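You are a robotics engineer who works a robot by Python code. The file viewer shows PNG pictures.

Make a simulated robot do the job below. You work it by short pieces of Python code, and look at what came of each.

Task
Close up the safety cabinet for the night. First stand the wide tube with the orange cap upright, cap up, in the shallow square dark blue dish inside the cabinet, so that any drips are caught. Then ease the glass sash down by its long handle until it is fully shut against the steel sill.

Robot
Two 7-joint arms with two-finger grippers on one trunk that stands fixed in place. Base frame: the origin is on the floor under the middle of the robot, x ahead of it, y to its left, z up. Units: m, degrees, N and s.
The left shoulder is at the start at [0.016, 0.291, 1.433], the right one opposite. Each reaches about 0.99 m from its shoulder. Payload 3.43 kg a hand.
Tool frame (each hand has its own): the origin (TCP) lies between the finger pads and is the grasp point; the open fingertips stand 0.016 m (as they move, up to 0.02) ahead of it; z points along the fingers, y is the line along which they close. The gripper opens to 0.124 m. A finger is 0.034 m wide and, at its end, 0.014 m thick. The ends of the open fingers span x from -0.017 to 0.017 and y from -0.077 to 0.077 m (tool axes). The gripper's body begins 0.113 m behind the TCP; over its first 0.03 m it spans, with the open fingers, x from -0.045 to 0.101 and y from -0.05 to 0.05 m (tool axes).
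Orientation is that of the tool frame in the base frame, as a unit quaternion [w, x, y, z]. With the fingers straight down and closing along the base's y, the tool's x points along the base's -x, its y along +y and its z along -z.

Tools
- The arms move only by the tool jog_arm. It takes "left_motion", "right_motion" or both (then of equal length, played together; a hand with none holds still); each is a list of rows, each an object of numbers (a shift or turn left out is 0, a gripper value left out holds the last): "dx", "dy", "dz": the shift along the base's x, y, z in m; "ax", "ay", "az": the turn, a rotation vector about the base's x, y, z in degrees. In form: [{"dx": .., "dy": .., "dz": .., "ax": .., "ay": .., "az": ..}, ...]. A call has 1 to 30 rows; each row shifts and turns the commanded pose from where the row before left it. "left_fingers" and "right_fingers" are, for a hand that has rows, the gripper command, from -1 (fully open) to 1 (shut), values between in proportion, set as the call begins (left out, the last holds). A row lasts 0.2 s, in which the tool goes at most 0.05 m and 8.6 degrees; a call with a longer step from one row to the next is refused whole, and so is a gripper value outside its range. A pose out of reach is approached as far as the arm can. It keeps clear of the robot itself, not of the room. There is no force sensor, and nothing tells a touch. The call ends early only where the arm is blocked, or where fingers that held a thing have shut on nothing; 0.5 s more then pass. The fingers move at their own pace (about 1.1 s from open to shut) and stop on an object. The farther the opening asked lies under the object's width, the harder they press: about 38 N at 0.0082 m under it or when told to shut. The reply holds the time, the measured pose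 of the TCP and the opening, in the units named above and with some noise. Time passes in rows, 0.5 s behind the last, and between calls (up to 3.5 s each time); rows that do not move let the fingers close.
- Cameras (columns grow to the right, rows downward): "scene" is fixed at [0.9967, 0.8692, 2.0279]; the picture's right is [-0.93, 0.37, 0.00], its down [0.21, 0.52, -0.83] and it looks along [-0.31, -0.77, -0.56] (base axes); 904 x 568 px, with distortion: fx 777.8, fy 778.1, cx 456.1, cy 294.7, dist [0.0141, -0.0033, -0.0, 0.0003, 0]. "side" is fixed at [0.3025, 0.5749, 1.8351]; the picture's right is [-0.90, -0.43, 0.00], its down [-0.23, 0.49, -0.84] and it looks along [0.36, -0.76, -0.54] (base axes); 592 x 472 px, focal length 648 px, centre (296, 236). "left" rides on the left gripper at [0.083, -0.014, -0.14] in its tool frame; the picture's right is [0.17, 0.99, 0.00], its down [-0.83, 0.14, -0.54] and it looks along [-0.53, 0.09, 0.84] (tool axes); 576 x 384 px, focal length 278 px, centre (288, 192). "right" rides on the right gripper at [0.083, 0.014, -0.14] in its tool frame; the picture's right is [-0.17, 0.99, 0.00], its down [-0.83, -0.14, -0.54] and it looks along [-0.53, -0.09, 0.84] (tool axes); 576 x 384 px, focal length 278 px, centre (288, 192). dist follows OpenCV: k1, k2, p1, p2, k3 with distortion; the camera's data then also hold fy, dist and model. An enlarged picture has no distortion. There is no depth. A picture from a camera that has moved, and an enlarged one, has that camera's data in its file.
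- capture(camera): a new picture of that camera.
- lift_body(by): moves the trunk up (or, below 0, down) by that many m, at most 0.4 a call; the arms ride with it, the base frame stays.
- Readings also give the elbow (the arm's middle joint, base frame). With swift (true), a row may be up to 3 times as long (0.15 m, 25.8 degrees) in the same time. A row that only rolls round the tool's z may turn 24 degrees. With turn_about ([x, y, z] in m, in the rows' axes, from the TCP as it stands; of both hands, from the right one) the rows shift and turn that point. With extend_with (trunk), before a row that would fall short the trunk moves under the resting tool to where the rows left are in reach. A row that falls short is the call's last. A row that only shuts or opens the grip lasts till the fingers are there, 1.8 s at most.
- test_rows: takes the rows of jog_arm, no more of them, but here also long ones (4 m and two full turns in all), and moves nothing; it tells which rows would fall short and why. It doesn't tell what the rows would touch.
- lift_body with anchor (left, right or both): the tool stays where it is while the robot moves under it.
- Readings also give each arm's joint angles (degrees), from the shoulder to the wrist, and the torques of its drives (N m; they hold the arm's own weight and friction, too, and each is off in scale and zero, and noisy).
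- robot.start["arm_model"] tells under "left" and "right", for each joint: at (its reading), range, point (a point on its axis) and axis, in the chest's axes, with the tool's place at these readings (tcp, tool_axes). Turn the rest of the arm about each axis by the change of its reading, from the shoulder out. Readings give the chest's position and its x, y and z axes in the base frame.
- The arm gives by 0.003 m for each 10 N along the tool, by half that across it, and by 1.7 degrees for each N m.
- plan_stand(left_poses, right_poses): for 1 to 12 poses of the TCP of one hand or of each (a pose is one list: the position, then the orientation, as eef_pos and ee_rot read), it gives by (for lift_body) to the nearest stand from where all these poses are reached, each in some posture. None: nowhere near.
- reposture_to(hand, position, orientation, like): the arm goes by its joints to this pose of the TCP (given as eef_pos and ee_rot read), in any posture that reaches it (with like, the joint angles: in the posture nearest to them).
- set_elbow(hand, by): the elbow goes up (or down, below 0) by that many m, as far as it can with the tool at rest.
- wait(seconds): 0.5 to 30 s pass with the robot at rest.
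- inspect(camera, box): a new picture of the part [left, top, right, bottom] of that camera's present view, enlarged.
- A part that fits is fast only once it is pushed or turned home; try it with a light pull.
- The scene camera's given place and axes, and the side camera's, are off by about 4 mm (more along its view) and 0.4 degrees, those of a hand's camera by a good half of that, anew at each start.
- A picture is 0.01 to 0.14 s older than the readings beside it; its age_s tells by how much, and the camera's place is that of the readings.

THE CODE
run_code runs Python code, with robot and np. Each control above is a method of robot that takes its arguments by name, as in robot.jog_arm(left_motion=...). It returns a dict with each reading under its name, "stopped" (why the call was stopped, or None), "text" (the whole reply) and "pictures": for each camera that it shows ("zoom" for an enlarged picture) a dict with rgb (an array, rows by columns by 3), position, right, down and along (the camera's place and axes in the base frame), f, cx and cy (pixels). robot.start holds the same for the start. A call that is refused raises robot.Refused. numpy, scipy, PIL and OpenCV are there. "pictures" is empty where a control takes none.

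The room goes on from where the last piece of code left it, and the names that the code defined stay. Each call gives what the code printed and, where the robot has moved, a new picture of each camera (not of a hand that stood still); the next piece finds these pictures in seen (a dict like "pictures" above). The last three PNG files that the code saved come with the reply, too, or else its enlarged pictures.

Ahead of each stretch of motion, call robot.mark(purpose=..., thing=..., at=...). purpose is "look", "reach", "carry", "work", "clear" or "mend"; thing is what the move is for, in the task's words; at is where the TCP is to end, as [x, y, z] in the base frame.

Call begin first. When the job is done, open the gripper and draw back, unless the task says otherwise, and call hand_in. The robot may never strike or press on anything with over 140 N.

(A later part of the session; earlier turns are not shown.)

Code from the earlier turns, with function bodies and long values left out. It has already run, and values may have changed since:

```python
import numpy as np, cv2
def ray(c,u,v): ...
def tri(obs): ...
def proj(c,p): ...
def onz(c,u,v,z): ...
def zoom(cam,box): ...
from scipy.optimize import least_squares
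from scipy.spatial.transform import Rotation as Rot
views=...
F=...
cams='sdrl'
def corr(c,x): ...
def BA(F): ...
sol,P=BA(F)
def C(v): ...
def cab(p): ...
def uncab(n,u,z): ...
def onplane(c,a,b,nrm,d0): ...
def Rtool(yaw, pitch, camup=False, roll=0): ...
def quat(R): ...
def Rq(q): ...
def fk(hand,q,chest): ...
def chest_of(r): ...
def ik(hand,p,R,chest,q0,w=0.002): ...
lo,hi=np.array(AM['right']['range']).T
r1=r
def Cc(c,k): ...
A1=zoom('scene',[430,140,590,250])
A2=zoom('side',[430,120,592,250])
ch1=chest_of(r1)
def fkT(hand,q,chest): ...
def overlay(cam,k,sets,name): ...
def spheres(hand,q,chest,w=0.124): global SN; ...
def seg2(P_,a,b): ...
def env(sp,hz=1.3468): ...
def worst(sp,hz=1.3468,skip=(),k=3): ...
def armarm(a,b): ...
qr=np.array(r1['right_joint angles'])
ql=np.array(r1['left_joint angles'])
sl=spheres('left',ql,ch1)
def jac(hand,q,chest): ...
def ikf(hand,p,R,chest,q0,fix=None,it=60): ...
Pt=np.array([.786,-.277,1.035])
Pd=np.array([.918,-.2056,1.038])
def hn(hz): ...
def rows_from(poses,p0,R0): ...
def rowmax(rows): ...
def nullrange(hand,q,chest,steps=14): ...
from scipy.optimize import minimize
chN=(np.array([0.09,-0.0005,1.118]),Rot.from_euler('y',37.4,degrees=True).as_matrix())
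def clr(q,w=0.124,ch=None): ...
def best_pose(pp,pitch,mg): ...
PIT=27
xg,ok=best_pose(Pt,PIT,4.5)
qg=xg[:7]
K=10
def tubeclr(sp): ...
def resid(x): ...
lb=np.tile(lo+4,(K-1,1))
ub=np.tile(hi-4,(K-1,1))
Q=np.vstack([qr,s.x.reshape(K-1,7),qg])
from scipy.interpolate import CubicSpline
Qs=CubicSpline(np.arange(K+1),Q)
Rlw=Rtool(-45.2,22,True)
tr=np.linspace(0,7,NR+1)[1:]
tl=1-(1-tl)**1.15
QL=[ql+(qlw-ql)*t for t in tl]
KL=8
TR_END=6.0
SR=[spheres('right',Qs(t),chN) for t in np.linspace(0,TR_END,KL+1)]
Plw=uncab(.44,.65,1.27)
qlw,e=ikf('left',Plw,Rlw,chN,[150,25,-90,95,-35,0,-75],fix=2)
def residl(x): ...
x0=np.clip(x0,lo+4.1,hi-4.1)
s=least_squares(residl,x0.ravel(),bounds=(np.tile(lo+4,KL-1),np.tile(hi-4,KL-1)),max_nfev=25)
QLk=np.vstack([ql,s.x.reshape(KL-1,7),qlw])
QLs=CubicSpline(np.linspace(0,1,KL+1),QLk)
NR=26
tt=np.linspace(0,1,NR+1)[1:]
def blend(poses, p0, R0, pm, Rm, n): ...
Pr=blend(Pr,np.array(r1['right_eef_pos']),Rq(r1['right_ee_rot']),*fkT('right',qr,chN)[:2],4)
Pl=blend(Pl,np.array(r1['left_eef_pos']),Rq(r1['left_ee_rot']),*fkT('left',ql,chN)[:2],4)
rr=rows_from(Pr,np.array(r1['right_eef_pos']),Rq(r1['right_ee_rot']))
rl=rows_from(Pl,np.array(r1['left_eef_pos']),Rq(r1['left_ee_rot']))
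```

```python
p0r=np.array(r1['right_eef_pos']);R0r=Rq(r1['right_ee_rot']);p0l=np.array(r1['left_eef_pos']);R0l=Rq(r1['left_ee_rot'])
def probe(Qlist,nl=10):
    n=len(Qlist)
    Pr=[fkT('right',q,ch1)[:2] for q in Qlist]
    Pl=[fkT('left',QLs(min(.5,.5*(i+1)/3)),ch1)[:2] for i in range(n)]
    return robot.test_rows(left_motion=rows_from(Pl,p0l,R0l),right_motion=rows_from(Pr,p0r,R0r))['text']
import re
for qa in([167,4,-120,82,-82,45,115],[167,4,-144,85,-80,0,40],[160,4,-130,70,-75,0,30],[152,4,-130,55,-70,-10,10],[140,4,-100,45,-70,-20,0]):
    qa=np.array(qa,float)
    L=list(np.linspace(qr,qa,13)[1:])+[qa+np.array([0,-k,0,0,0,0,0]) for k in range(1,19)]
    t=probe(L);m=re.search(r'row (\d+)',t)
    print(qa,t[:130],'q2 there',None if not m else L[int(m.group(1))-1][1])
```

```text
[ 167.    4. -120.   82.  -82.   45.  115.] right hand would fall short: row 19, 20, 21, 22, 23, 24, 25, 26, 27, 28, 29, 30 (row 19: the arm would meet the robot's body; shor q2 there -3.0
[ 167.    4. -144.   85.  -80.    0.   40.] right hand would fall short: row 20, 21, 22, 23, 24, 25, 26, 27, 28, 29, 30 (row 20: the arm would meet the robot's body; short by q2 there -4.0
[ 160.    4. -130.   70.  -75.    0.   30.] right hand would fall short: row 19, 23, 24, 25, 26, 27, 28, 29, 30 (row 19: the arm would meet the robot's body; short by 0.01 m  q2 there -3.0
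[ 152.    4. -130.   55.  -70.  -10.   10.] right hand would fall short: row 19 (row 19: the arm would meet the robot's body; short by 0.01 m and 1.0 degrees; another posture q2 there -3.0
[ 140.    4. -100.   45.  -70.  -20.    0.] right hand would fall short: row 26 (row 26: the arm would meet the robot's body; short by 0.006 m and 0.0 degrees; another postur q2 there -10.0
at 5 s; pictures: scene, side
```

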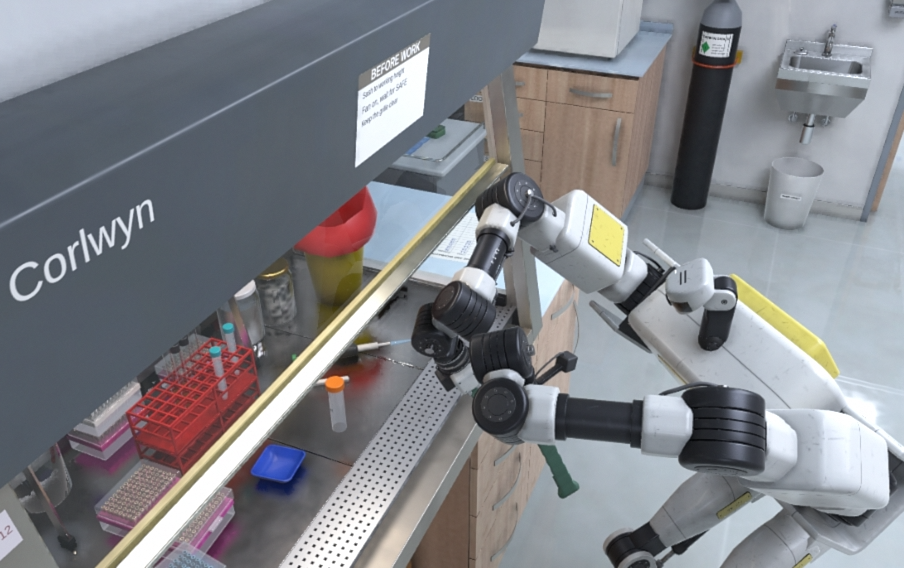

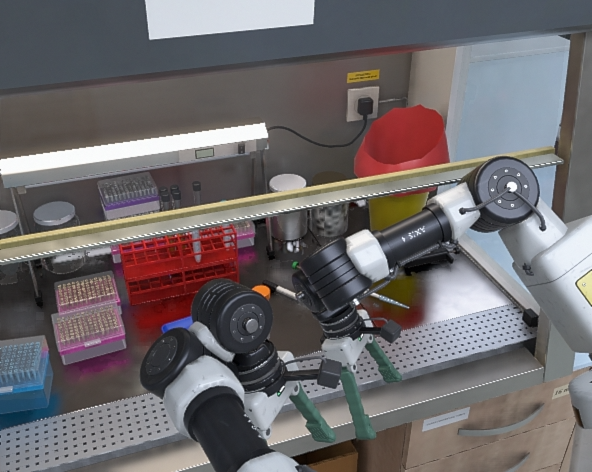

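```python
def chest_at(z):
    f=(1.4367-z)/(1.4367-1.118)
    return (np.array([-0.003+.093*f,-0.0005,z]),Rot.from_euler('y',9.84+f*(37.4-9.84),degrees=True).as_matrix())
def best_pose(pp,pitch,mg,ch,q0=(165,1,-140,85,-76,-13,36,-35),q2min=0):
    def parts(x):
        q=x[:7];p,R,_,_=fkT('right',q,ch);Rt=Rtool(x[7],pitch,True)
        return np.r_[(p-pp)*100,Rot.from_matrix(R@Rt.T).as_rotvec()*50]
    def ineq(x):
        c,sp=clr(x[:7],ch=ch);return (c[:20]-x[8]/100)*100
    b=[(a+mg,b-mg) for a,b in zip(lo,hi)];b[1]=(q2min,140)
    s=minimize(lambda x:-x[8],list(q0)+[0],bounds=b+[(-70,30),(-9,10)],constraints=[dict(type='eq',fun=parts),dict(type='ineq',fun=ineq)],method='SLSQP',options=dict(maxiter=60))
    return s.x,np.abs(parts(s.x)).max()<.05
for z in(1.118,1.2,1.28,1.36):
  ch=chest_at(z)
  for pit in(10,25):
    for nm,pp in(('tube',Pt),('dish',Pd+[0,0,.03])):
      for lab,q0 in(('up',(150,1,-140,75,-66,-13,26,-30)),('down',(75,3,-15,75,-10,-70,-150,0))):
        if lab=='down' and z<1.19:continue
        x,ok=best_pose(pp,pit,2.5,ch,q0)
        if ok:print(z,nm,pit,lab,np.round(x,0),worst(spheres('right',x[:7],ch),skip=('finger',),k=2))
```

```text
1.118 tube 10 up [ 164.    0. -143.  102.  -81.  -39.   43.  -29.    2.] [('elbow/handle', 0.017), ('elbow/glass', 0.027)]
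1.118 dish 10 up [ 144.    0. -111.   55.  -73.  -54.   -8.  -31.    8.] [('w5/glass', 0.083), ('elbow/glass', 0.083)]
1.118 tube 25 up [ 165.    0. -136.   88.  -81.  -16.   31.  -41.    2.] [('elbow/handle', 0.02), ('elbow/glass', 0.031)]
1.118 dish 25 up [ 158.    0. -133.   63.  -60.  -19.   -4.  -23.    4.] [('w5/glass', 0.04), ('elbow/glass', 0.04)]
1.2 tube 10 up [ 145.    0. -144.   94.  -82.  -47.   43.  -28.    1.] [('elbow/handle', 0.007), ('elbow/glass', 0.019)]
1.2 tube 10 down [  58.   23.  -18.  110.   -4.  -53. -149.    4.   -6.] [('elbow/sill', -0.055), ('fore/sill', -0.045)]
1.2 dish 10 up [120.   0. -94.  44. -51. -74. -37. -37.   9.] [('body/top', 0.086), ('w5/glass', 0.087)]
1.2 dish 10 down [  96.    0.  -61.   54.   58.  -61. -160.  -29.    3.] [('elbow/sill', 0.027), ('w5/top', 0.027)]
1.2 tube 25 up [ 146.    0. -136.   81.  -82.  -25.   31.  -41.    1.] [('elbow/handle', 0.009), ('elbow/glass', 0.024)]
1.2 tube 25 down [  71.   24.  -29.  108.   -5.  -80. -136.   -9.   -6.] [('elbow/sill', -0.055), ('elbow/top', -0.049)]
1.2 dish 25 up [ 141.    0. -132.   58.  -55.  -25.   -7.  -22.    3.] [('w5/glass', 0.03), ('elbow/handle', 0.03)]
1.2 dish 25 down [ 107.    0.  -64.   47.   19.  -85. -120.  -40.    8.] [('elbow/top', 0.08), ('w6/glass', 0.08)]
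1.28 tube 10 up [ 124.    0. -140.   79.  -82.  -53.   38.  -30.    2.] [('elbow/handle', 0.021), ('elbow/glass', 0.029)]
1.28 tube 10 down [  48.    4.   14.   95.  -40.  -36. -163.   19.    1.] [('w5/top', 0.007), ('fore/sill', 0.007)]
1.28 dish 10 up [105.   0. -98.  40. -25. -71. -55. -34.   8.] [('w6/top', 0.084), ('elbow/handle', 0.084)]
1.28 dish 10 down [  70.    8.  -32.   69.   16.  -36. -158.   -2.    4.] [('w5/top', 0.041), ('elbow/sill', 0.041)]
1.28 tube 25 up [ 134.    0. -144.   83.  -67.  -32.   29.  -32.   -0.] [('elbow/handle', -0.0), ('elbow/glass', 0.032)]
1.28 tube 25 down [  54.   17.  -17.  101.   -8.  -63. -149.   -0.   -0.] [('elbow/sill', -0.004), ('elbow/post', -0.004)]
1.28 dish 25 up [ 125.    0. -133.   52.  -46.  -29.  -13.  -19.    2.] [('elbow/handle', 0.022), ('w5/glass', 0.022)]
1.28 dish 25 down [  77.    0.  -30.   62.   26.  -55. -167.  -12.    8.] [('elbow/sill', 0.084), ('w6/glass', 0.084)]
1.36 tube 10 up [ 102.    0. -131.   59.  -73.  -62.   22.  -35.    5.] [('body/top', 0.053), ('elbow/handle', 0.053)]
1.36 tube 10 down [  43.   13.    6.   76.  -42.  -15. -164.   28.    3.] [('w5/top', 0.031), ('elbow/post', 0.031)]
1.36 dish 10 up [  92.    0. -107.   33.   -7.  -57.  -63.  -24.    8.] [('elbow/handle', 0.082), ('w6/top', 0.082)]
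1.36 dish 10 down [  71.   10.  -12.   35.  -32.   -1. -167.   30.    8.] [('w5/top', 0.083), ('elbow/post', 0.083)]
1.36 tube 25 up [  97.    0. -102.   41.  -77.  -62.    2.  -48.    6.] [('w5/glass', 0.06), ('elbow/handle', 0.06)]
1.36 tube 25 down [  49.    4.   19.   79.  -51.  -44. -167.   25.    7.] [('w5/top', 0.074), ('elbow/post', 0.074)]
1.36 dish 25 up [ 89.   0. -77.  31.  -7. -57. -88. -27.   7.] [('w6/glass', 0.075), ('elbow/handle', 0.075)]
1.36 dish 25 down [  66.    0.  -20.   54.    8.  -40. -165.   -1.    9.] [('w5/glass', 0.086), ('w6/glass', 0.086)]
at 5 s; pictures: none, as the robot has not moved
```

```python
PIT=22
xg,ok=best_pose(Pt,PIT,3,chN,q2min=-.7);print(xg,ok);qg=xg[:7]
def resid(x):
    Q=np.vstack([qr,x.reshape(K-1,7),qg]);out=[(np.diff(Q,axis=0)*[.06,.04,.04,.04,.02,.02,.015]).ravel(),(np.diff(Q,2,axis=0)*[.08,.03,.08,.08,.08,.08,.08]).ravel()]
    for k in range(1,K):
        c,sp=clr(Q[k],w=.1);need=np.full(len(c),min(0.04,0.015*k));need[4:7]=min(.028,.012*k);need[-8:]=0.028
        out+= [np.maximum(need-c,0)*150,np.maximum(.022-tubeclr(sp),0)*150]
        if k>=7:out.append([fkT('right',Q[k],chN)[1][2,1]*(k-6)*2])
    return np.concatenate(out)
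lb=np.tile(lo+2.5,(K-1,1));ub=np.tile(hi-2.5,(K-1,1));lb[:,1]=-.3;lb[0,4]-=1;ub[0,0]+=1
x0=np.clip(Q[1:-1],lb+.1,ub-.1)
s=least_squares(resid,x0.ravel(),bounds=(lb.ravel(),ub.ravel()),max_nfev=30)
Q=np.vstack([qr,s.x.reshape(K-1,7),qg])
def show(q,w=.1,ch=None):
    ch=ch or chN
    p,R,pts,_=fkT('right',q,ch);sp=spheres('right',q,ch,w)
    print(np.round(q),cab(p),'yaw %.0f pitch %.0f'%(np.degrees(np.arctan2(R[1,2],R[0,2])),-np.degrees(np.arcsin(R[2,2]))),'ytilt %.0f'%np.degrees(np.arcsin(R[2,1])),worst(sp,k=2),round(tubeclr(sp).min(),3))
for q in Q:show(q)
from scipy.interpolate import PchipInterpolator
Qs=PchipInterpolator(np.arange(K+1),Q)
xd,ok=best_pose(Pd+[0,0,.032],PIT,3,chN,q0=(158,1,-133,63,-60,-19,-4,-23),q2min=0);print(xd,ok)
xu,ok=best_pose(Pt+[0.01,0.005,.025],PIT,1.5,chN,q2min=-.7);print(xu,ok)
xm,ok=best_pose(Pt+[0.05,0.027,.037],PIT,1.5,chN,q2min=-.7);print(xm,ok)
xe,ok=best_pose(Pd,PIT,3,chN,q0=(158,1,-133,63,-60,-19,-4,-23),q2min=0);print(xe,ok)
print(probe([Qs(t) for t in np.linspace(0,10,21)[1:]]+[xu[:7],xm[:7],xd[:7],xe[:7]]))
```

```text
[ 164.9627   -0.7    -138.1915   90.379   -81.      -19.3861   33.4114
  -39.5627    2.0529] True
[ 169.   12. -128.   88.  -84.   65.  145.] [0.4938 0.2321 0.9964] yaw -179 pitch 64 ytilt -0 [('elbow/handle', -0.016), ('elbow/glass', -0.006)] 0.166
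[ 167.    3. -123.   84.  -82.   57.  125.] [0.4696 0.2935 0.9812] yaw -160 pitch 72 ytilt 3 [('elbow/handle', 0.012), ('elbow/glass', 0.028)] 0.186
[ 166.    1. -119.   81.  -80.   49.  105.] [0.4692 0.3431 0.9813] yaw -144 pitch 80 ytilt 3 [('elbow/handle', 0.025), ('finger/top', 0.028)] 0.187
[ 165.   -0. -117.   78.  -79.   40.   86.] [0.483  0.3831 0.9885] yaw -83 pitch 84 ytilt -2 [('finger/top', 0.028), ('elbow/handle', 0.032)] 0.186
[ 165.   -0. -116.   76.  -79.   32.   68.] [0.5175 0.409  0.999 ] yaw -36 pitch 78 ytilt -9 [('finger/top', 0.029), ('elbow/handle', 0.032)] 0.169
[ 165.    0. -117.   76.  -79.   23.   53.] [0.5633 0.4217 1.0115] yaw -31 pitch 69 ytilt -14 [('finger/top', 0.028), ('elbow/handle', 0.03)] 0.147
[ 166.   -0. -120.   76.  -80.   14.   41.] [0.613  0.421  1.0233] yaw -34 pitch 59 ytilt -14 [('elbow/handle', 0.028), ('finger/top', 0.028)] 0.112
[ 165.   -0. -125.   78.  -81.    5.   33.] [0.6596 0.4061 1.0183] yaw -39 pitch 49 ytilt -9 [('elbow/handle', 0.028), ('finger/top', 0.028)] 0.058
[ 164.   -0. -130.   81.  -81.   -3.   29.] [0.7022 0.3843 1.0123] yaw -43 pitch 40 ytilt -4 [('elbow/handle', 0.027), ('finger/top', 0.028)] 0.022
[ 163.   -0. -135.   86.  -81.  -10.   31.] [0.7342 0.3628 1.0087] yaw -44 pitch 31 ytilt 0 [('elbow/handle', 0.025), ('finger/top', 0.028)] 0.021
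[ 165.   -1. -138.   90.  -81.  -19.   33.] [0.7503 0.3627 1.035 ] yaw -40 pitch 22 ytilt 0 [('elbow/handle', 0.021), ('elbow/glass', 0.034)] 0.019
[ 156.2158    0.     -129.7908   62.4619  -62.8984  -24.4798   -3.8707
  -24.4166    4.8903] True
[ 165.1906   -0.7    -135.8319   85.5125  -82.5     -18.122    28.7964
  -40.5464    2.1593] True
[ 160.2202   -0.7    -129.7657   73.2621  -82.5     -22.4085   17.3552
  -38.4813    3.9949] True
[ 149.6389    0.     -122.3344   57.8302  -67.8566  -31.9851   -5.7809
  -27.6239    6.7407] True
right hand would fall short: row 22 (row 22: the arm would meet the robot's body; short by 0.012 m and 0.0 degrees; another posture of the arm reaches the last pose; with extend_with the robot looks for a place from which the rows are in reach)
at 5 s; pictures: scene, side
```

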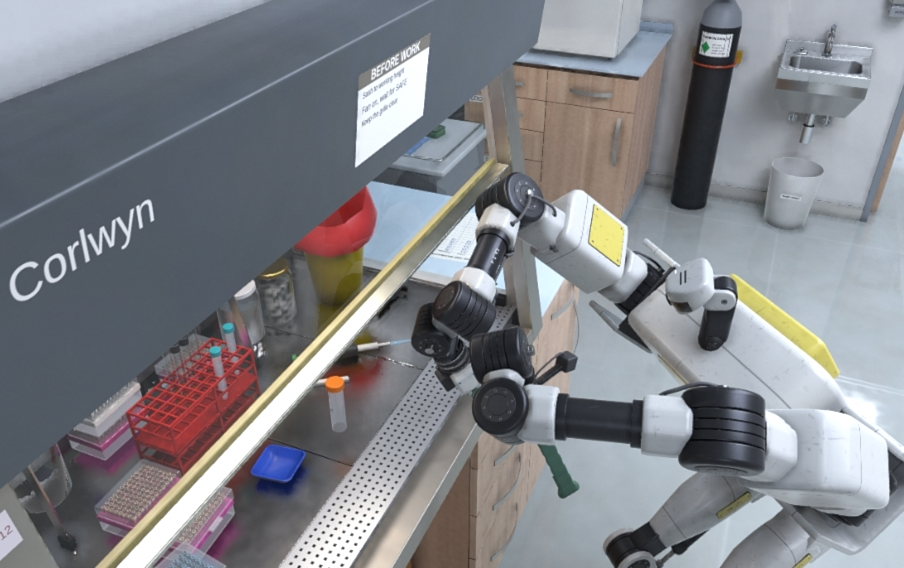

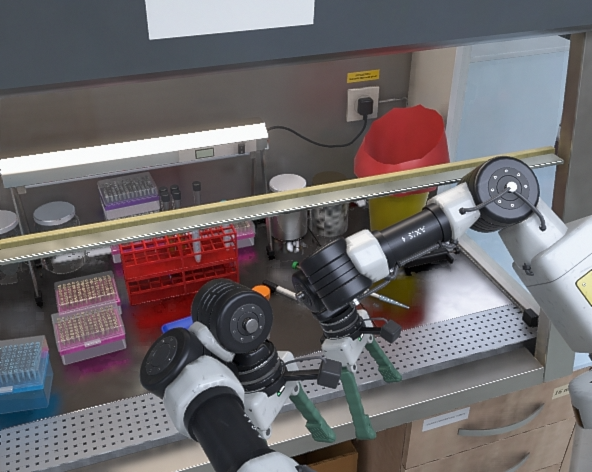

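```python
NR=28
tt=np.linspace(0,1,NR+1)[1:]
fine=np.linspace(0,1,101);Rl_=[fkT('left',QLs(t),chN)[1] for t in fine]
ang=np.r_[0,np.cumsum([np.linalg.norm(Rot.from_matrix(b@a.T).as_rotvec()) for a,b in zip(Rl_[:-1],Rl_[1:])])]
tl=np.interp(tt,ang/ang[-1],fine)
Pr=[fkT('right',Qs(t*TR_END),chN)[:2] for t in tt];Pl=[fkT('left',QLs(t),chN)[:2] for t in tl]
Pr=blend(Pr,p0r,R0r,*fkT('right',qr,chN)[:2],5)
Pl=blend(Pl,p0l,R0l,*fkT('left',ql,chN)[:2],5)
print([round(armarm(spheres('left',QLs(a),chN,.124 if i<5 else 0),spheres('right',Qs(b*TR_END),chN)),3) for i,(a,b) in enumerate(zip(tl,tt))])
rr=rows_from(Pr,p0r,R0r);rl=rows_from(Pl,p0l,R0l)
print(rowmax(rr),rowmax(rl))
t=robot.test_rows(left_motion=rl,right_motion=rr)['text'];print(t)
if 'fall short' not in t and rowmax(rr)[1]<8.6 and rowmax(rl)[1]<8.6:
    robot.mark(purpose='mend',thing='right elbow off the sash handle',at=[float(v) for v in Pr[7][0]])
    r2=robot.jog_arm(left_motion=rl[:8],right_motion=rr[:8],left_fingers=1,right_fingers=-0.6);print(r2['text'])
    print('plan',Pr[7][0],np.round(Qs(tt[7]*TR_END)),Pl[7][0],np.round(QLs(tl[7])))
```

```text
[0.098, 0.091, 0.082, 0.077, 0.073, 0.113, 0.115, 0.113, 0.109, 0.105, 0.102, 0.1, 0.1, 0.101, 0.103, 0.105, 0.107, 0.107, 0.108, 0.111, 0.115, 0.12, 0.126, 0.133, 0.14, 0.148, 0.157, 0.166]
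(np.float64(0.016), np.float64(6.94)) (np.float64(0.015), np.float64(5.49))
every row is in reach
time: 7.1
left_eef_pos: [0.5813, 0.1115, 1.1487]
left_ee_rot: [-0.362, -0.248, 0.876, -0.201]
left_gripper_width: 0.0
left_joint angles: [156.1, 23.4, -123.3, 64.1, 55.4, 101.9, -60.7]
left_joint torques: [34.08, -1.6, 7.98, -4.62, 0.4, -0.68, -0.05]
left_elbow: [0.4408, 0.4211, 1.2676]
right_eef_pos: [0.5709, -0.1055, 0.9739]
right_ee_rot: [-0.116, -0.404, 0.907, -0.011]
right_gripper_width: 0.0988
right_joint angles: [169.2, -0.3, -128.1, 83.5, -70.7, 55.6, 114.2]
right_joint torques: [21.47, 4.52, 4.85, -5.93, -0.41, 0.3, 0.16]
right_elbow: [0.4121, -0.2635, 1.3508]
left joints allow a turn about the tool's z of: [90.0, -320.0]
right joints allow a turn about the tool's z of: [60.0, -280.0]
trunk travel left (down, up): [-0.259, 0.332]
chest position: [0.0943, -0.0009, 1.1211]
chest axes: [[0.7931, 0.0002, -0.6091], [0.0, 1.0, 0.0003], [0.6091, -0.0002, 0.7931]]
plan [ 0.5636 -0.0994  0.9803] [ 166.    1. -120.   82.  -81.   51.  110.] [0.5723 0.1165 1.1472] [ 159.   24. -127.   67.   53.   99.  -65.]
at 7 s; pictures: scene, right, left, side
```

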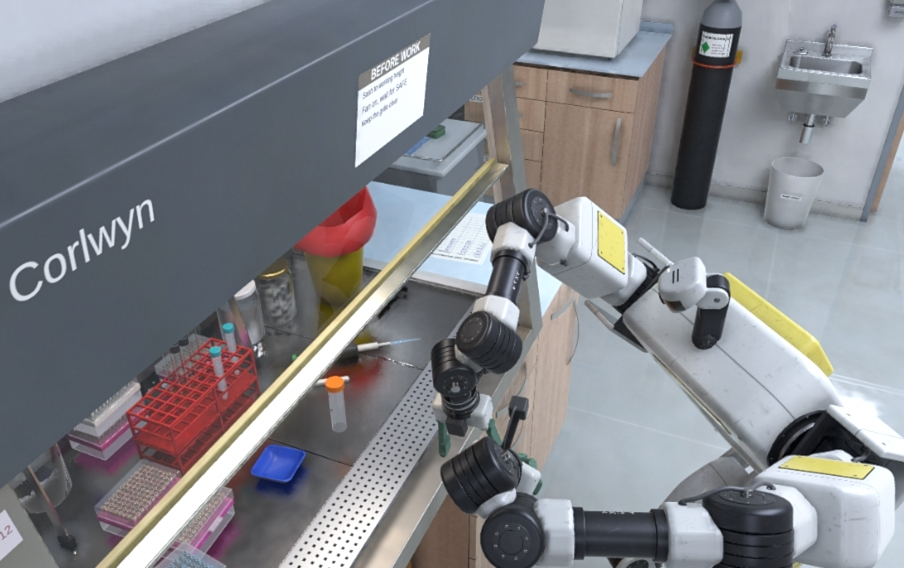

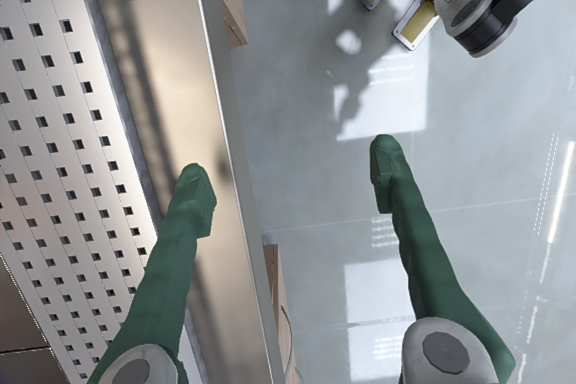

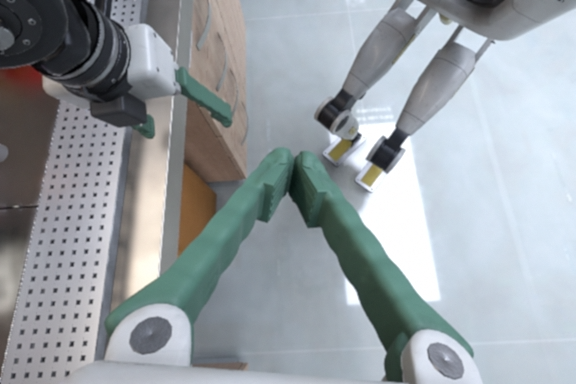

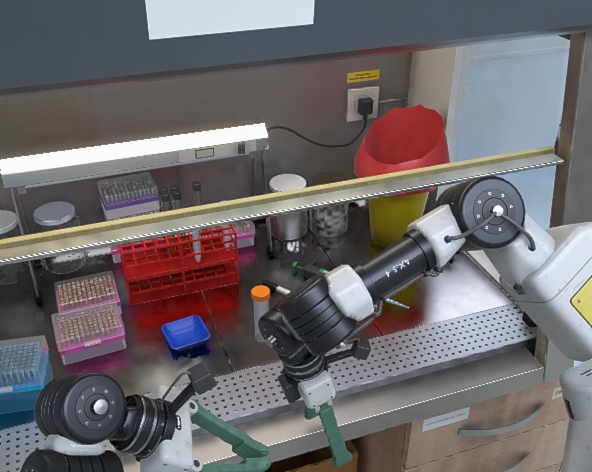

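```python
chN=chest_of(r2);qr2=np.array(r2['right_joint angles']);ql2=np.array(r2['left_joint angles'])
show(qr2);print(fkT('right',qr2,chN)[0],r2['right_eef_pos'])
def pose(r,h):return np.array(r[h+'_eef_pos']),Rq(r[h+'_ee_rot'])
Pt=np.array([.786,-.277,1.03])
xg,ok=best_pose(Pt,PIT,3,chN,q2min=-.3);print(xg,ok);qg=xg[:7]
K2=8
def resid(x):
    Q=np.vstack([qr2,x.reshape(K2-1,7),qg]);out=[(np.diff(Q,axis=0)*[.03,.04,.02,.04,.01,.02,.015]).ravel(),(np.diff(Q,2,axis=0)*[.05,.05,.04,.08,.04,.08,.08]).ravel()]
    ps=[fkT('right',q,chN) for q in Q]
    out.append(np.diff([p[0] for p in ps],2,axis=0).ravel()*25)
    for k in range(1,K2):
        c,sp=clr(Q[k],w=.1);need=np.full(len(c),0.04);need[4:7]=.025;need[-8:]=0.032
        out+= [np.maximum(need-c,0)*150,np.maximum(.022-tubeclr(sp),0)*150]
        if k>=5:out.append([ps[k][1][2,1]*(k-4)*2])
    return np.concatenate(out)
lb=np.tile(lo+2.5,(K2-1,1));ub=np.tile(hi-2.5,(K2-1,1));lb[:,1]=.3
x0=np.clip(Qs(np.linspace(1.7,10,K2+1)[1:-1]),lb+.1,ub-.1)
s=least_squares(resid,x0.ravel(),bounds=(lb.ravel(),ub.ravel()),max_nfev=30)
Q2=np.vstack([qr2,s.x.reshape(K2-1,7),qg]);Q2s=PchipInterpolator(np.arange(K2+1),Q2)
for q in Q2:show(q)
NR=18;TE=5.3
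tt2=np.linspace(0,TE,NR+1)[1:];tl2=np.interp(np.linspace(8/28,1,NR+1)[1:],ang/ang[-1],fine)
Pr=blend([fkT('right',Q2s(t),chN)[:2] for t in list(tt2)+list(np.linspace(TE,8,9)[1:])],*pose(r2,'right'),*fkT('right',qr2,chN)[:2],5)
Pl=blend([fkT('left',QLs(t),chN)[:2] for t in list(tl2)+[1]*8],*pose(r2,'left'),*fkT('left',QLs(tl[7]),chN)[:2],8)
rr=rows_from(Pr,*pose(r2,'right'));rl=rows_from(Pl,*pose(r2,'left'))
print(rowmax(rr),rowmax(rl))
t=robot.test_rows(left_motion=rl,right_motion=rr)['text'];print(t)
```

```text
[ 169.   -0. -128.   84.  -71.   56.  114.] [0.4772 0.3304 0.9739] yaw -151 pitch 77 ytilt 4 [('finger/top', 0.017), ('elbow/handle', 0.018)] 0.18
[ 0.5706 -0.1059  0.9739] [0.5709, -0.1055, 0.9739]
[ 164.8174   -0.3    -138.1639   92.3041  -81.      -20.5942   34.7235
  -38.7144    1.5276] True
[ 169.   -0. -128.   84.  -71.   56.  114.] [0.4772 0.3304 0.9739] yaw -151 pitch 77 ytilt 4 [('finger/top', 0.017), ('elbow/handle', 0.018)] 0.18
[ 167.    0. -118.   83.  -78.   42.   93.] [0.4764 0.3605 0.9892] yaw -99 pitch 82 ytilt -1 [('elbow/handle', 0.023), ('finger/top', 0.032)] 0.186
[ 167.    0. -113.   84.  -81.   31.   73.] [0.4869 0.3871 1.0023] yaw -45 pitch 77 ytilt -8 [('elbow/handle', 0.026), ('elbow/glass', 0.045)] 0.199
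[ 167.    0. -111.   85.  -81.   21.   55.] [0.5077 0.4086 1.0124] yaw -29 pitch 69 ytilt -12 [('elbow/handle', 0.027), ('elbow/glass', 0.046)] 0.193
[ 166.    0. -112.   87.  -81.   12.   41.] [0.5383 0.4223 1.0187] yaw -26 pitch 60 ytilt -12 [('elbow/handle', 0.027), ('finger/top', 0.037)] 0.176
[ 166.    0. -115.   88.  -81.    3.   31.] [0.578  0.4268 1.0204] yaw -27 pitch 51 ytilt -8 [('elbow/handle', 0.026), ('finger/top', 0.032)] 0.126
[ 165.    0. -120.   89.  -81.   -5.   27.] [0.6265 0.4208 1.0162] yaw -30 pitch 43 ytilt -4 [('elbow/handle', 0.024), ('finger/top', 0.032)] 0.074
[ 164.    0. -127.   90.  -81.  -13.   29.] [0.684  0.4005 1.0148] yaw -34 pitch 34 ytilt -1 [('elbow/handle', 0.022), ('elbow/glass', 0.032)] 0.021
[ 165.   -0. -138.   92.  -81.  -21.   35.] [0.7503 0.3627 1.03  ] yaw -39 pitch 22 ytilt -0 [('elbow/handle', 0.015), ('elbow/glass', 0.028)] 0.019
(np.float64(0.0284), np.float64(7.34)) (np.float64(0.0167), np.float64(6.1))
every row is in reach
at 7 s; pictures: scene, side
```

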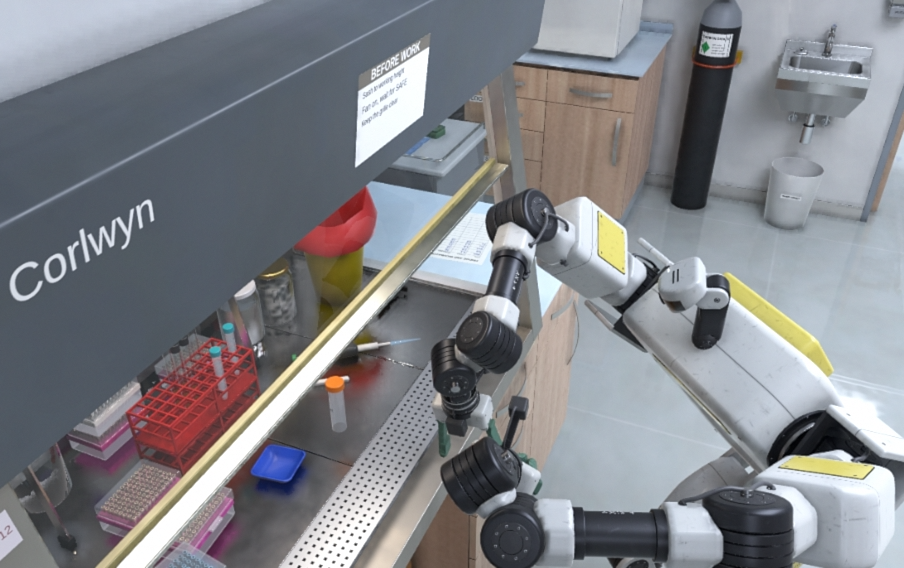

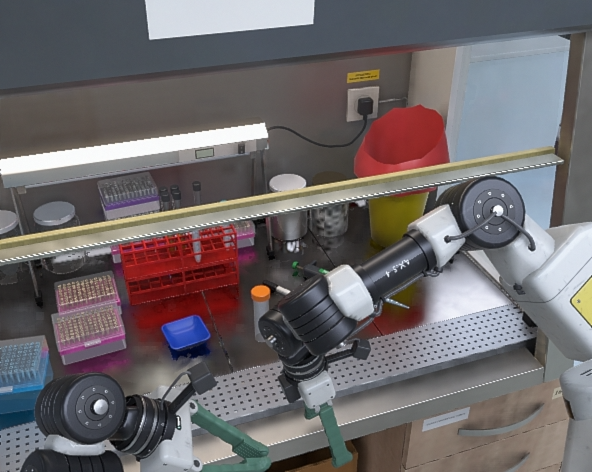

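```python
def resid(x):
    Q=np.vstack([qr2,x.reshape(K2-1,7),qg]);out=[(np.diff(Q,axis=0)*[.03,.04,.02,.04,.01,.02,.015]).ravel(),(np.diff(Q,2,axis=0)*[.05,.05,.04,.08,.04,.08,.08]).ravel()]
    ps=[fkT('right',q,chN) for q in Q]
    out.append(np.diff([p[0] for p in ps],2,axis=0).ravel()*25)
    for k in range(1,K2):
        c,sp=clr(Q[k],w=.1);need=np.full(len(c),0.04);need[4:7]=.022;need[-8:]=0.032
        out+= [np.maximum(need-c,0)*150]
        if k>=5:out.append([ps[k][1][2,1]*(k-4)*2])
    loc=ps[7][1].T@(Pt-ps[7][0]);out.append([loc[1]*200,(np.linalg.norm(loc)-.065)*60])
    return np.concatenate(out)
s=least_squares(resid,np.clip(Q2[1:-1],lb+.05,ub-.05).ravel(),bounds=(lb.ravel(),ub.ravel()),max_nfev=30)
Q2=np.vstack([qr2,s.x.reshape(K2-1,7),qg]);Q2s=PchipInterpolator(np.arange(K2+1),Q2)
for q in Q2:show(q)
tc=[round(tubeclr(spheres('right',Q2s(t),chN,.1)).min(),3) for t in np.linspace(6,8,11)];print(tc)
NR=22;TE=7
tt2=np.linspace(0,TE,NR+1)[1:];tl2=np.interp(np.linspace(8/28,1,NR+1)[1:],ang/ang[-1],fine)
Pr=blend([fkT('right',Q2s(t),chN)[:2] for t in list(tt2)+list(np.linspace(TE,8,5)[1:])],*pose(r2,'right'),*fkT('right',qr2,chN)[:2],5)
Pl=blend([fkT('left',QLs(t),chN)[:2] for t in list(tl2)+[1]*4],*pose(r2,'left'),*fkT('left',QLs(tl[7]),chN)[:2],8)
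rr=rows_from(Pr,*pose(r2,'right'));rl=rows_from(Pl,*pose(r2,'left'))
print(rowmax(rr),rowmax(rl))
mc=min(worst(spheres('right',Q2s(t),chN,.1),k=1)[0][1] for t in tt2);print('min clearance',mc)
t=robot.test_rows(left_motion=rl,right_motion=rr)['text'];print(t)
if 'fall short' not in t and rowmax(rr)[1]<8.6 and rowmax(rl)[1]<8.6 and mc>=.014 and min(tc)>.012:
    robot.mark(purpose='reach',thing='wide tube with the orange cap',at=[float(v) for v in Pt])
    r3=robot.jog_arm(left_motion=rl[:NR],right_motion=rr[:NR]);print(r3['text'])
    print('plan',Pr[NR-1][0],np.round(Q2s(TE)),Pl[NR-1][0])
```

```text
[ 169.   -0. -128.   84.  -71.   56.  114.] [0.4772 0.3304 0.9739] yaw -151 pitch 77 ytilt 4 [('finger/top', 0.017), ('elbow/handle', 0.018)] 0.18
[ 167.    0. -121.   81.  -77.   50.   95.] [0.4706 0.3519 0.9888] yaw -145 pitch 81 ytilt 5 [('elbow/handle', 0.02), ('finger/top', 0.032)] 0.189
[ 167.    0. -117.   79.  -80.   45.   78.] [0.477  0.3702 1.0006] yaw -120 pitch 84 ytilt 2 [('elbow/handle', 0.023), ('finger/top', 0.041)] 0.194
[ 167.    0. -116.   78.  -81.   40.   62.] [0.4962 0.384  1.0092] yaw -69 pitch 84 ytilt -1 [('elbow/handle', 0.024), ('elbow/glass', 0.043)] 0.175
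[ 167.    0. -117.   77.  -81.   34.   48.] [0.5278 0.392  1.0146] yaw -48 pitch 78 ytilt -5 [('elbow/handle', 0.023), ('finger/top', 0.041)] 0.158
[ 167.    0. -120.   78.  -81.   26.   39.] [0.5714 0.3923 1.017 ] yaw -44 pitch 69 ytilt -6 [('elbow/handle', 0.021), ('finger/top', 0.032)] 0.144
[ 167.    0. -124.   81.  -81.   15.   33.] [0.6267 0.3831 1.0165] yaw -44 pitch 57 ytilt -5 [('elbow/handle', 0.018), ('finger/top', 0.031)] 0.097
[ 167.    0. -130.   87.  -81.    0.   33.] [0.6888 0.3665 1.0157] yaw -44 pitch 41 ytilt -3 [('elbow/handle', 0.015), ('finger/top', 0.032)] 0.045
[ 165.   -0. -138.   92.  -81.  -21.   35.] [0.7503 0.3627 1.03  ] yaw -39 pitch 22 ytilt -0 [('elbow/handle', 0.015), ('elbow/glass', 0.028)] 0.019
[np.float64(0.097), np.float64(0.086), np.float64(0.075), np.float64(0.064), np.float64(0.054), np.float64(0.045), np.float64(0.036), np.float64(0.029), np.float64(0.023), np.float64(0.02), np.float64(0.019)]
(np.float64(0.0212), np.float64(5.82)) (np.float64(0.0136), np.float64(4.99))
min clearance 0.015
every row is in reach
time: 11.9
left_eef_pos: [0.777, 0.1452, 1.2705]
left_ee_rot: [0.215, 0.766, -0.319, 0.515]
left_gripper_width: 0.0
left_joint angles: [169.6, 41.2, -107.2, 89.3, -30.7, 15.6, -63.3]
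left_joint torques: [27.96, -4.97, 10.55, -5.47, 1.52, -0.42, -0.05]
left_elbow: [0.3465, 0.5181, 1.31]
right_eef_pos: [0.7467, -0.2322, 1.0161]
right_ee_rot: [0.144, 0.833, -0.373, 0.383]
right_gripper_width: 0.0988
right_joint angles: [169.3, -1.7, -134.7, 87.7, -77.0, 4.0, 34.5]
right_joint torques: [23.1, 3.72, 4.07, -5.96, -1.16, -0.61, 0.29]
right_elbow: [0.4136, -0.2572, 1.3475]
left joints allow a turn about the tool's z of: [100.0, -260.0]
right joints allow a turn about the tool's z of: [140.0, -200.0]
trunk travel left (down, up): [-0.259, 0.332]
chest position: [0.095, -0.0004, 1.122]
chest axes: [[0.7926, 0.0001, -0.6097], [0.0, 1.0, 0.0001], [0.6097, -0.0001, 0.7926]]
plan [ 0.7454 -0.2307  1.0157] [ 167.    0. -130.   87.  -81.    0.   33.] [0.7759 0.1452 1.2717]
at 12 s; pictures: scene, right, left, side
```

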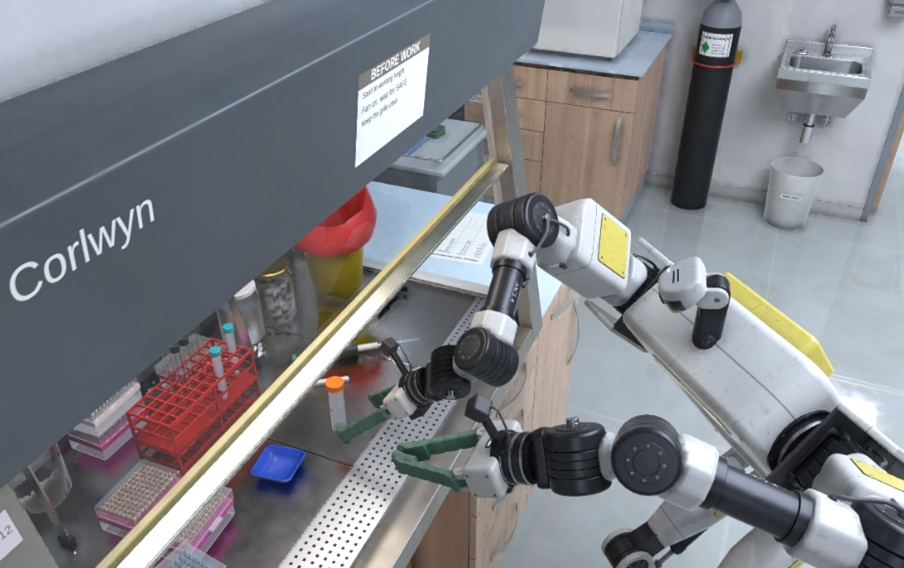

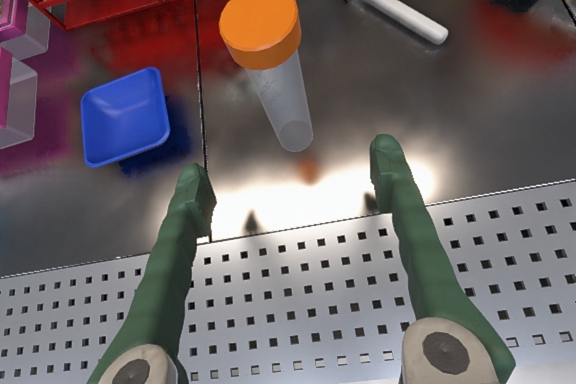

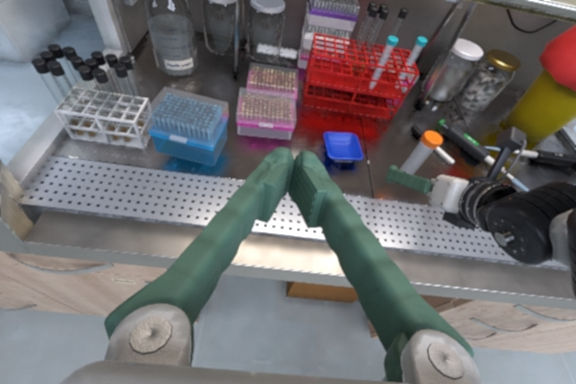

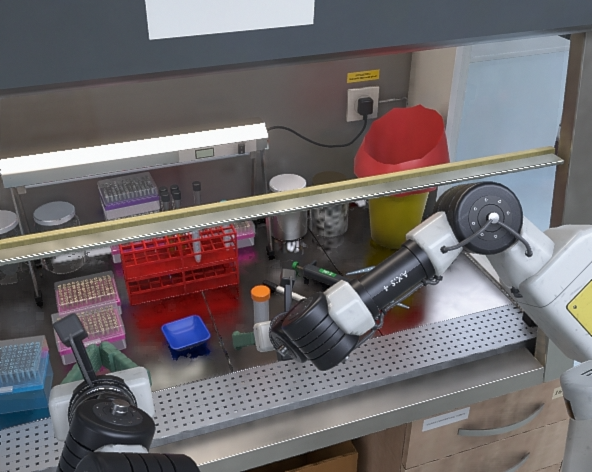

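```python
B1=zoom('right',[40,55,220,175])
B2=zoom('right',[160,0,400,160])
B3=zoom('left',[310,100,460,200])
b1=Cc(B1,'r');b2=Cc(B2,'r');b3=Cc(B3,'l')
for n in('dA','dB','dC','dD'):print(n,proj(b1,P[n]),proj(b3,P[n]))
for n in('cap','base','seam'):print(n,proj(b2,P[n]),proj(b3,P[n]),proj(Cc(seen['right'],'r'),P[n]))
```

```text
dA [357.2474  32.7783] [170.1713 128.5993]
dB [392.389  255.2127] [198.5918 218.9662]
dC [143.2387 347.1748] [ 71.6384 213.977 ]
dD [121.8502 122.9127] [ 52.8397 120.6794]
cap [220.9158  24.6197] [473.3215 139.6756] [252.0493  10.2636]
base [319.5421 319.1728] [357.0685 285.1495] [293.1424 132.9904]
seam [113.3009 576.8633] [239.4766 374.2497] [207.2111 240.3582]
at 12 s; pictures: 078_zoom.png, 079_zoom.png, 080_zoom.png
```

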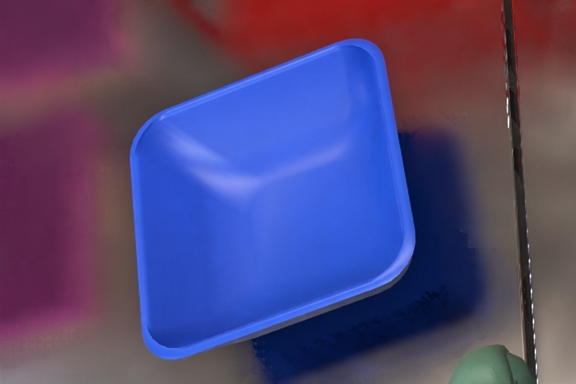

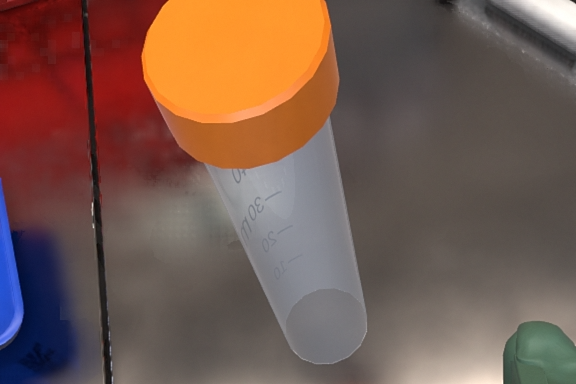

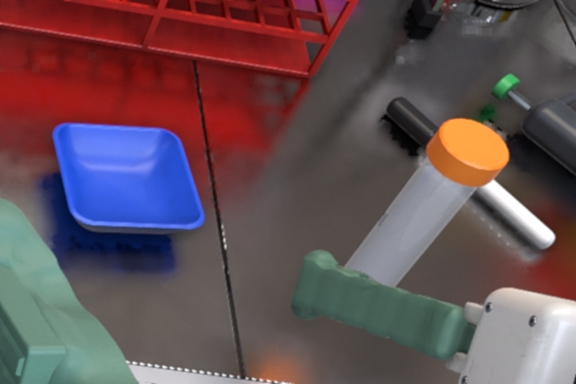

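```python
B4=zoom('left',[480,0,576,64])
print(cab(B4['position']))
B5=zoom('scene',[430,140,590,250])
```

```text
[0.3441 0.6674 1.3997]
at 12 s; pictures: 081_zoom.png, 082_zoom.png
```

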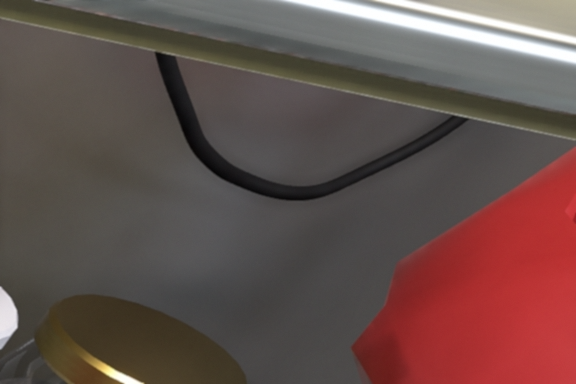

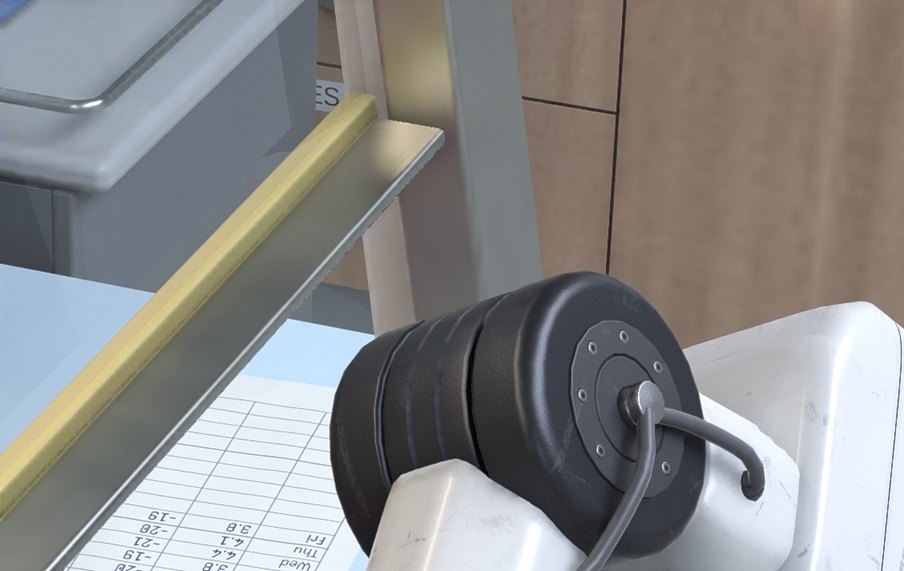

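```python
def corr(c,x):
    c=dict(c);M=np.c_[c['right'],c['down'],c['along']];R=Rot.from_rotvec(M@x[3:]).as_matrix()
    c['position']=np.array(c['position'])+M@x[:3]
    for k in('right','down','along'):c[k]=R@np.array(c[k])
    return c
views.update(B1=(B1,'r'),B2=(B2,'r'),B3=(B3,'l'),B4=(B4,'l'),R3=(seen['right'],'r'),L3=(seen['left'],'l'),A1=(A1,'s'),A2=(A2,'d'))
F['base'].append(('B2',326.5,326));F['cap']+=[('B3',470,145)]
F['seam']+=[('B3',242,377),('R3',210,242)]
F['dA']+=[('B1',374,43),('B3',172,133)];F['dB']+=[('B1',409,263),('B3',200,226)];F['dC']+=[('B1',152,354),('B3',78,222)];F['dD']+=[('B1',138,129),('B3',57,126)]
F['hR2']=[('A1',442,130),('A2',487,147)];F['railF2']=[('A1',373,97),('A2',454,102)]
sol,P=BA(F);print(sol.cost)
for i,k in enumerate(cams):print(k,sol.x[6*i:6*i+3],np.degrees(sol.x[6*i+3:6*i+6]))
for n in P:print(n,P[n],cab(P[n]),[tuple(np.round(proj(C(v),P[n])-[a,b],1).tolist()) for v,a,b in F[n]])
dish=np.mean([P[k] for k in('dA','dB','dC','dD')],0);print('dish',dish,cab(dish))
print('cap in B2',proj(C('B2'),P['cap']))
# fingertips as a check on the hand camera
p,R=pose(r3,'right')
for s_ in(-1,1):print(proj(C('R3'),p+R@[0,s_*(.0494+.007),.018]),proj(seen['right'],p+R@[0,s_*(.0494+.007),.018]))
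# dish outline centre from mask
im=B1['rgb'].astype(int);m=((im[...,2]>150)&(im[...,2]-im[...,0]>50)).astype(np.uint8)
cnt=max(cv2.findContours(m,cv2.RETR_EXTERNAL,cv2.CHAIN_APPROX_NONE)[0],key=len)[:,0]
W=np.array([onz(C('B1'),a,b,dish[2]) for a,b in cnt])[:,:2]
print(cv2.minAreaRect((W*1000).astype(np.float32)))
print('tube dia',np.linalg.norm(onz(C('B2'),286,326,.961)-onz(C('B2'),367,326,.961)))
```

```text
15.680880371876803
s [ 0.0001 -0.0019  0.0003] [ 0.373   0.0014 -0.0061]
d [-0.001   0.0003 -0.001 ] [-0.0579  0.0054 -0.0531]
r [-0.0009 -0.001   0.002 ] [ 0.0894 -0.004  -0.081 ]
l [-0.0004 -0.0004 -0.0026] [ 0.0809 -0.0478  0.1609]
cap [ 0.7861 -0.2791  1.073 ] [0.7519 0.3612 1.073 ] [(-1.2, 0.2), (-0.6, 0.7), (0.3, 0.1), (-0.2, -0.4), (1.9, 0.1)]
base [ 0.7858 -0.2791  0.9568] [0.7516 0.3611 0.9568] [(0.4, -0.0), (-0.0, 0.3), (0.2, -0.3), (-0.2, -0.6)]
seam [ 0.7895 -0.168   0.9575] [0.6754 0.4419 0.9575] [(0.2, -0.3), (-0.4, -0.3), (0.0, 0.4), (-0.0, 0.0), (-0.2, 1.0), (0.5, -0.2)]
hR [ 0.3262 -0.5214  1.3815] [ 0.5998 -0.1358  1.3815] [(0.0, 1.0), (0.2, -0.6)]
railF [ 0.345  -0.5495  1.3886] [ 0.633  -0.1423  1.3886] [(-0.0, -1.1), (-0.2, 0.7)]
railB [ 0.3515 -0.5569  1.3887] [ 0.6429 -0.1429  1.3887] [(-0.0, -0.2), (-0.0, 0.1)]
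sillF [ 0.2641 -0.4707  0.9259] [ 0.5201 -0.1442  0.9259] [(0.3, 1.1), (0.2, -1.1)]
sillB [ 0.3054 -0.5151  0.925 ] [ 0.5808 -0.1461  0.925 ] [(-0.2, -0.6), (-0.1, 0.6)]
b1 [ 0.3141 -0.5699  0.9835] [ 0.6257 -0.1786  0.9835] [(0.1, 0.2), (-0.0, -0.2), (-0.0, -0.0)]
b2 [ 0.2957 -0.551   0.9848] [ 0.5994 -0.1783  0.9848] [(0.1, 0.4), (-0.2, -0.4), (-0.1, -0.3)]
b3 [ 0.3067 -0.5398  0.984 ] [ 0.5992 -0.1626  0.984 ] [(-1.2, -0.4), (1.0, 0.1), (0.7, -0.2)]
b4 [ 0.3253 -0.5582  0.9842] [ 0.6253 -0.1624  0.9842] [(0.5, 0.2), (0.3, 0.1), (-0.2, 0.8)]
dA [ 0.9254 -0.2591  0.977 ] [0.8358 0.4742 0.977 ] [(0.2, 0.4), (-0.3, 0.0), (-1.3, -0.9), (-0.7, -0.6), (0.2, 1.8)]
dB [ 0.867  -0.2147  0.9782] [0.7632 0.4641 0.9782] [(0.1, 0.3), (0.0, 1.2), (-0.8, -0.6), (-0.4, -0.0), (0.5, -1.2)]
dC [ 0.9117 -0.1558  0.9785] [0.7529 0.5372 0.9785] [(0.3, -3.2), (-0.4, -0.1), (1.7, 0.3), (1.2, 0.5), (-2.4, -3.1)]
dD [ 0.9693 -0.2001  0.9788] [0.8248 0.5469 0.9788] [(-0.0, 0.4), (0.7, -2.4), (-0.6, 0.3), (-0.1, 0.5), (-0.6, 0.5)]
hR2 [ 0.3218 -0.5167  1.3435] [ 0.5934 -0.1357  1.3435] [(0.0, 0.2), (0.1, -0.3)]
railF2 [ 0.3414 -0.5426  1.3511] [ 0.6256 -0.14    1.3511] [(-0.0, -0.5), (-0.1, 0.6)]
dish [ 0.9183 -0.2074  0.9781] [0.7942 0.5056 0.9781]
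cap in B2 [234.9999  40.0244]
[202.345  183.3021] [201.9382 181.5383]
[378.8924 157.3429] [376.3616 155.5474]
((918.6656494140625, -207.24876403808594), (80.36803436279297, 80.7876205444336), 52.982173919677734)
tube dia 0.028063269951532226
at 12 s; pictures: none, as the robot has not moved
```

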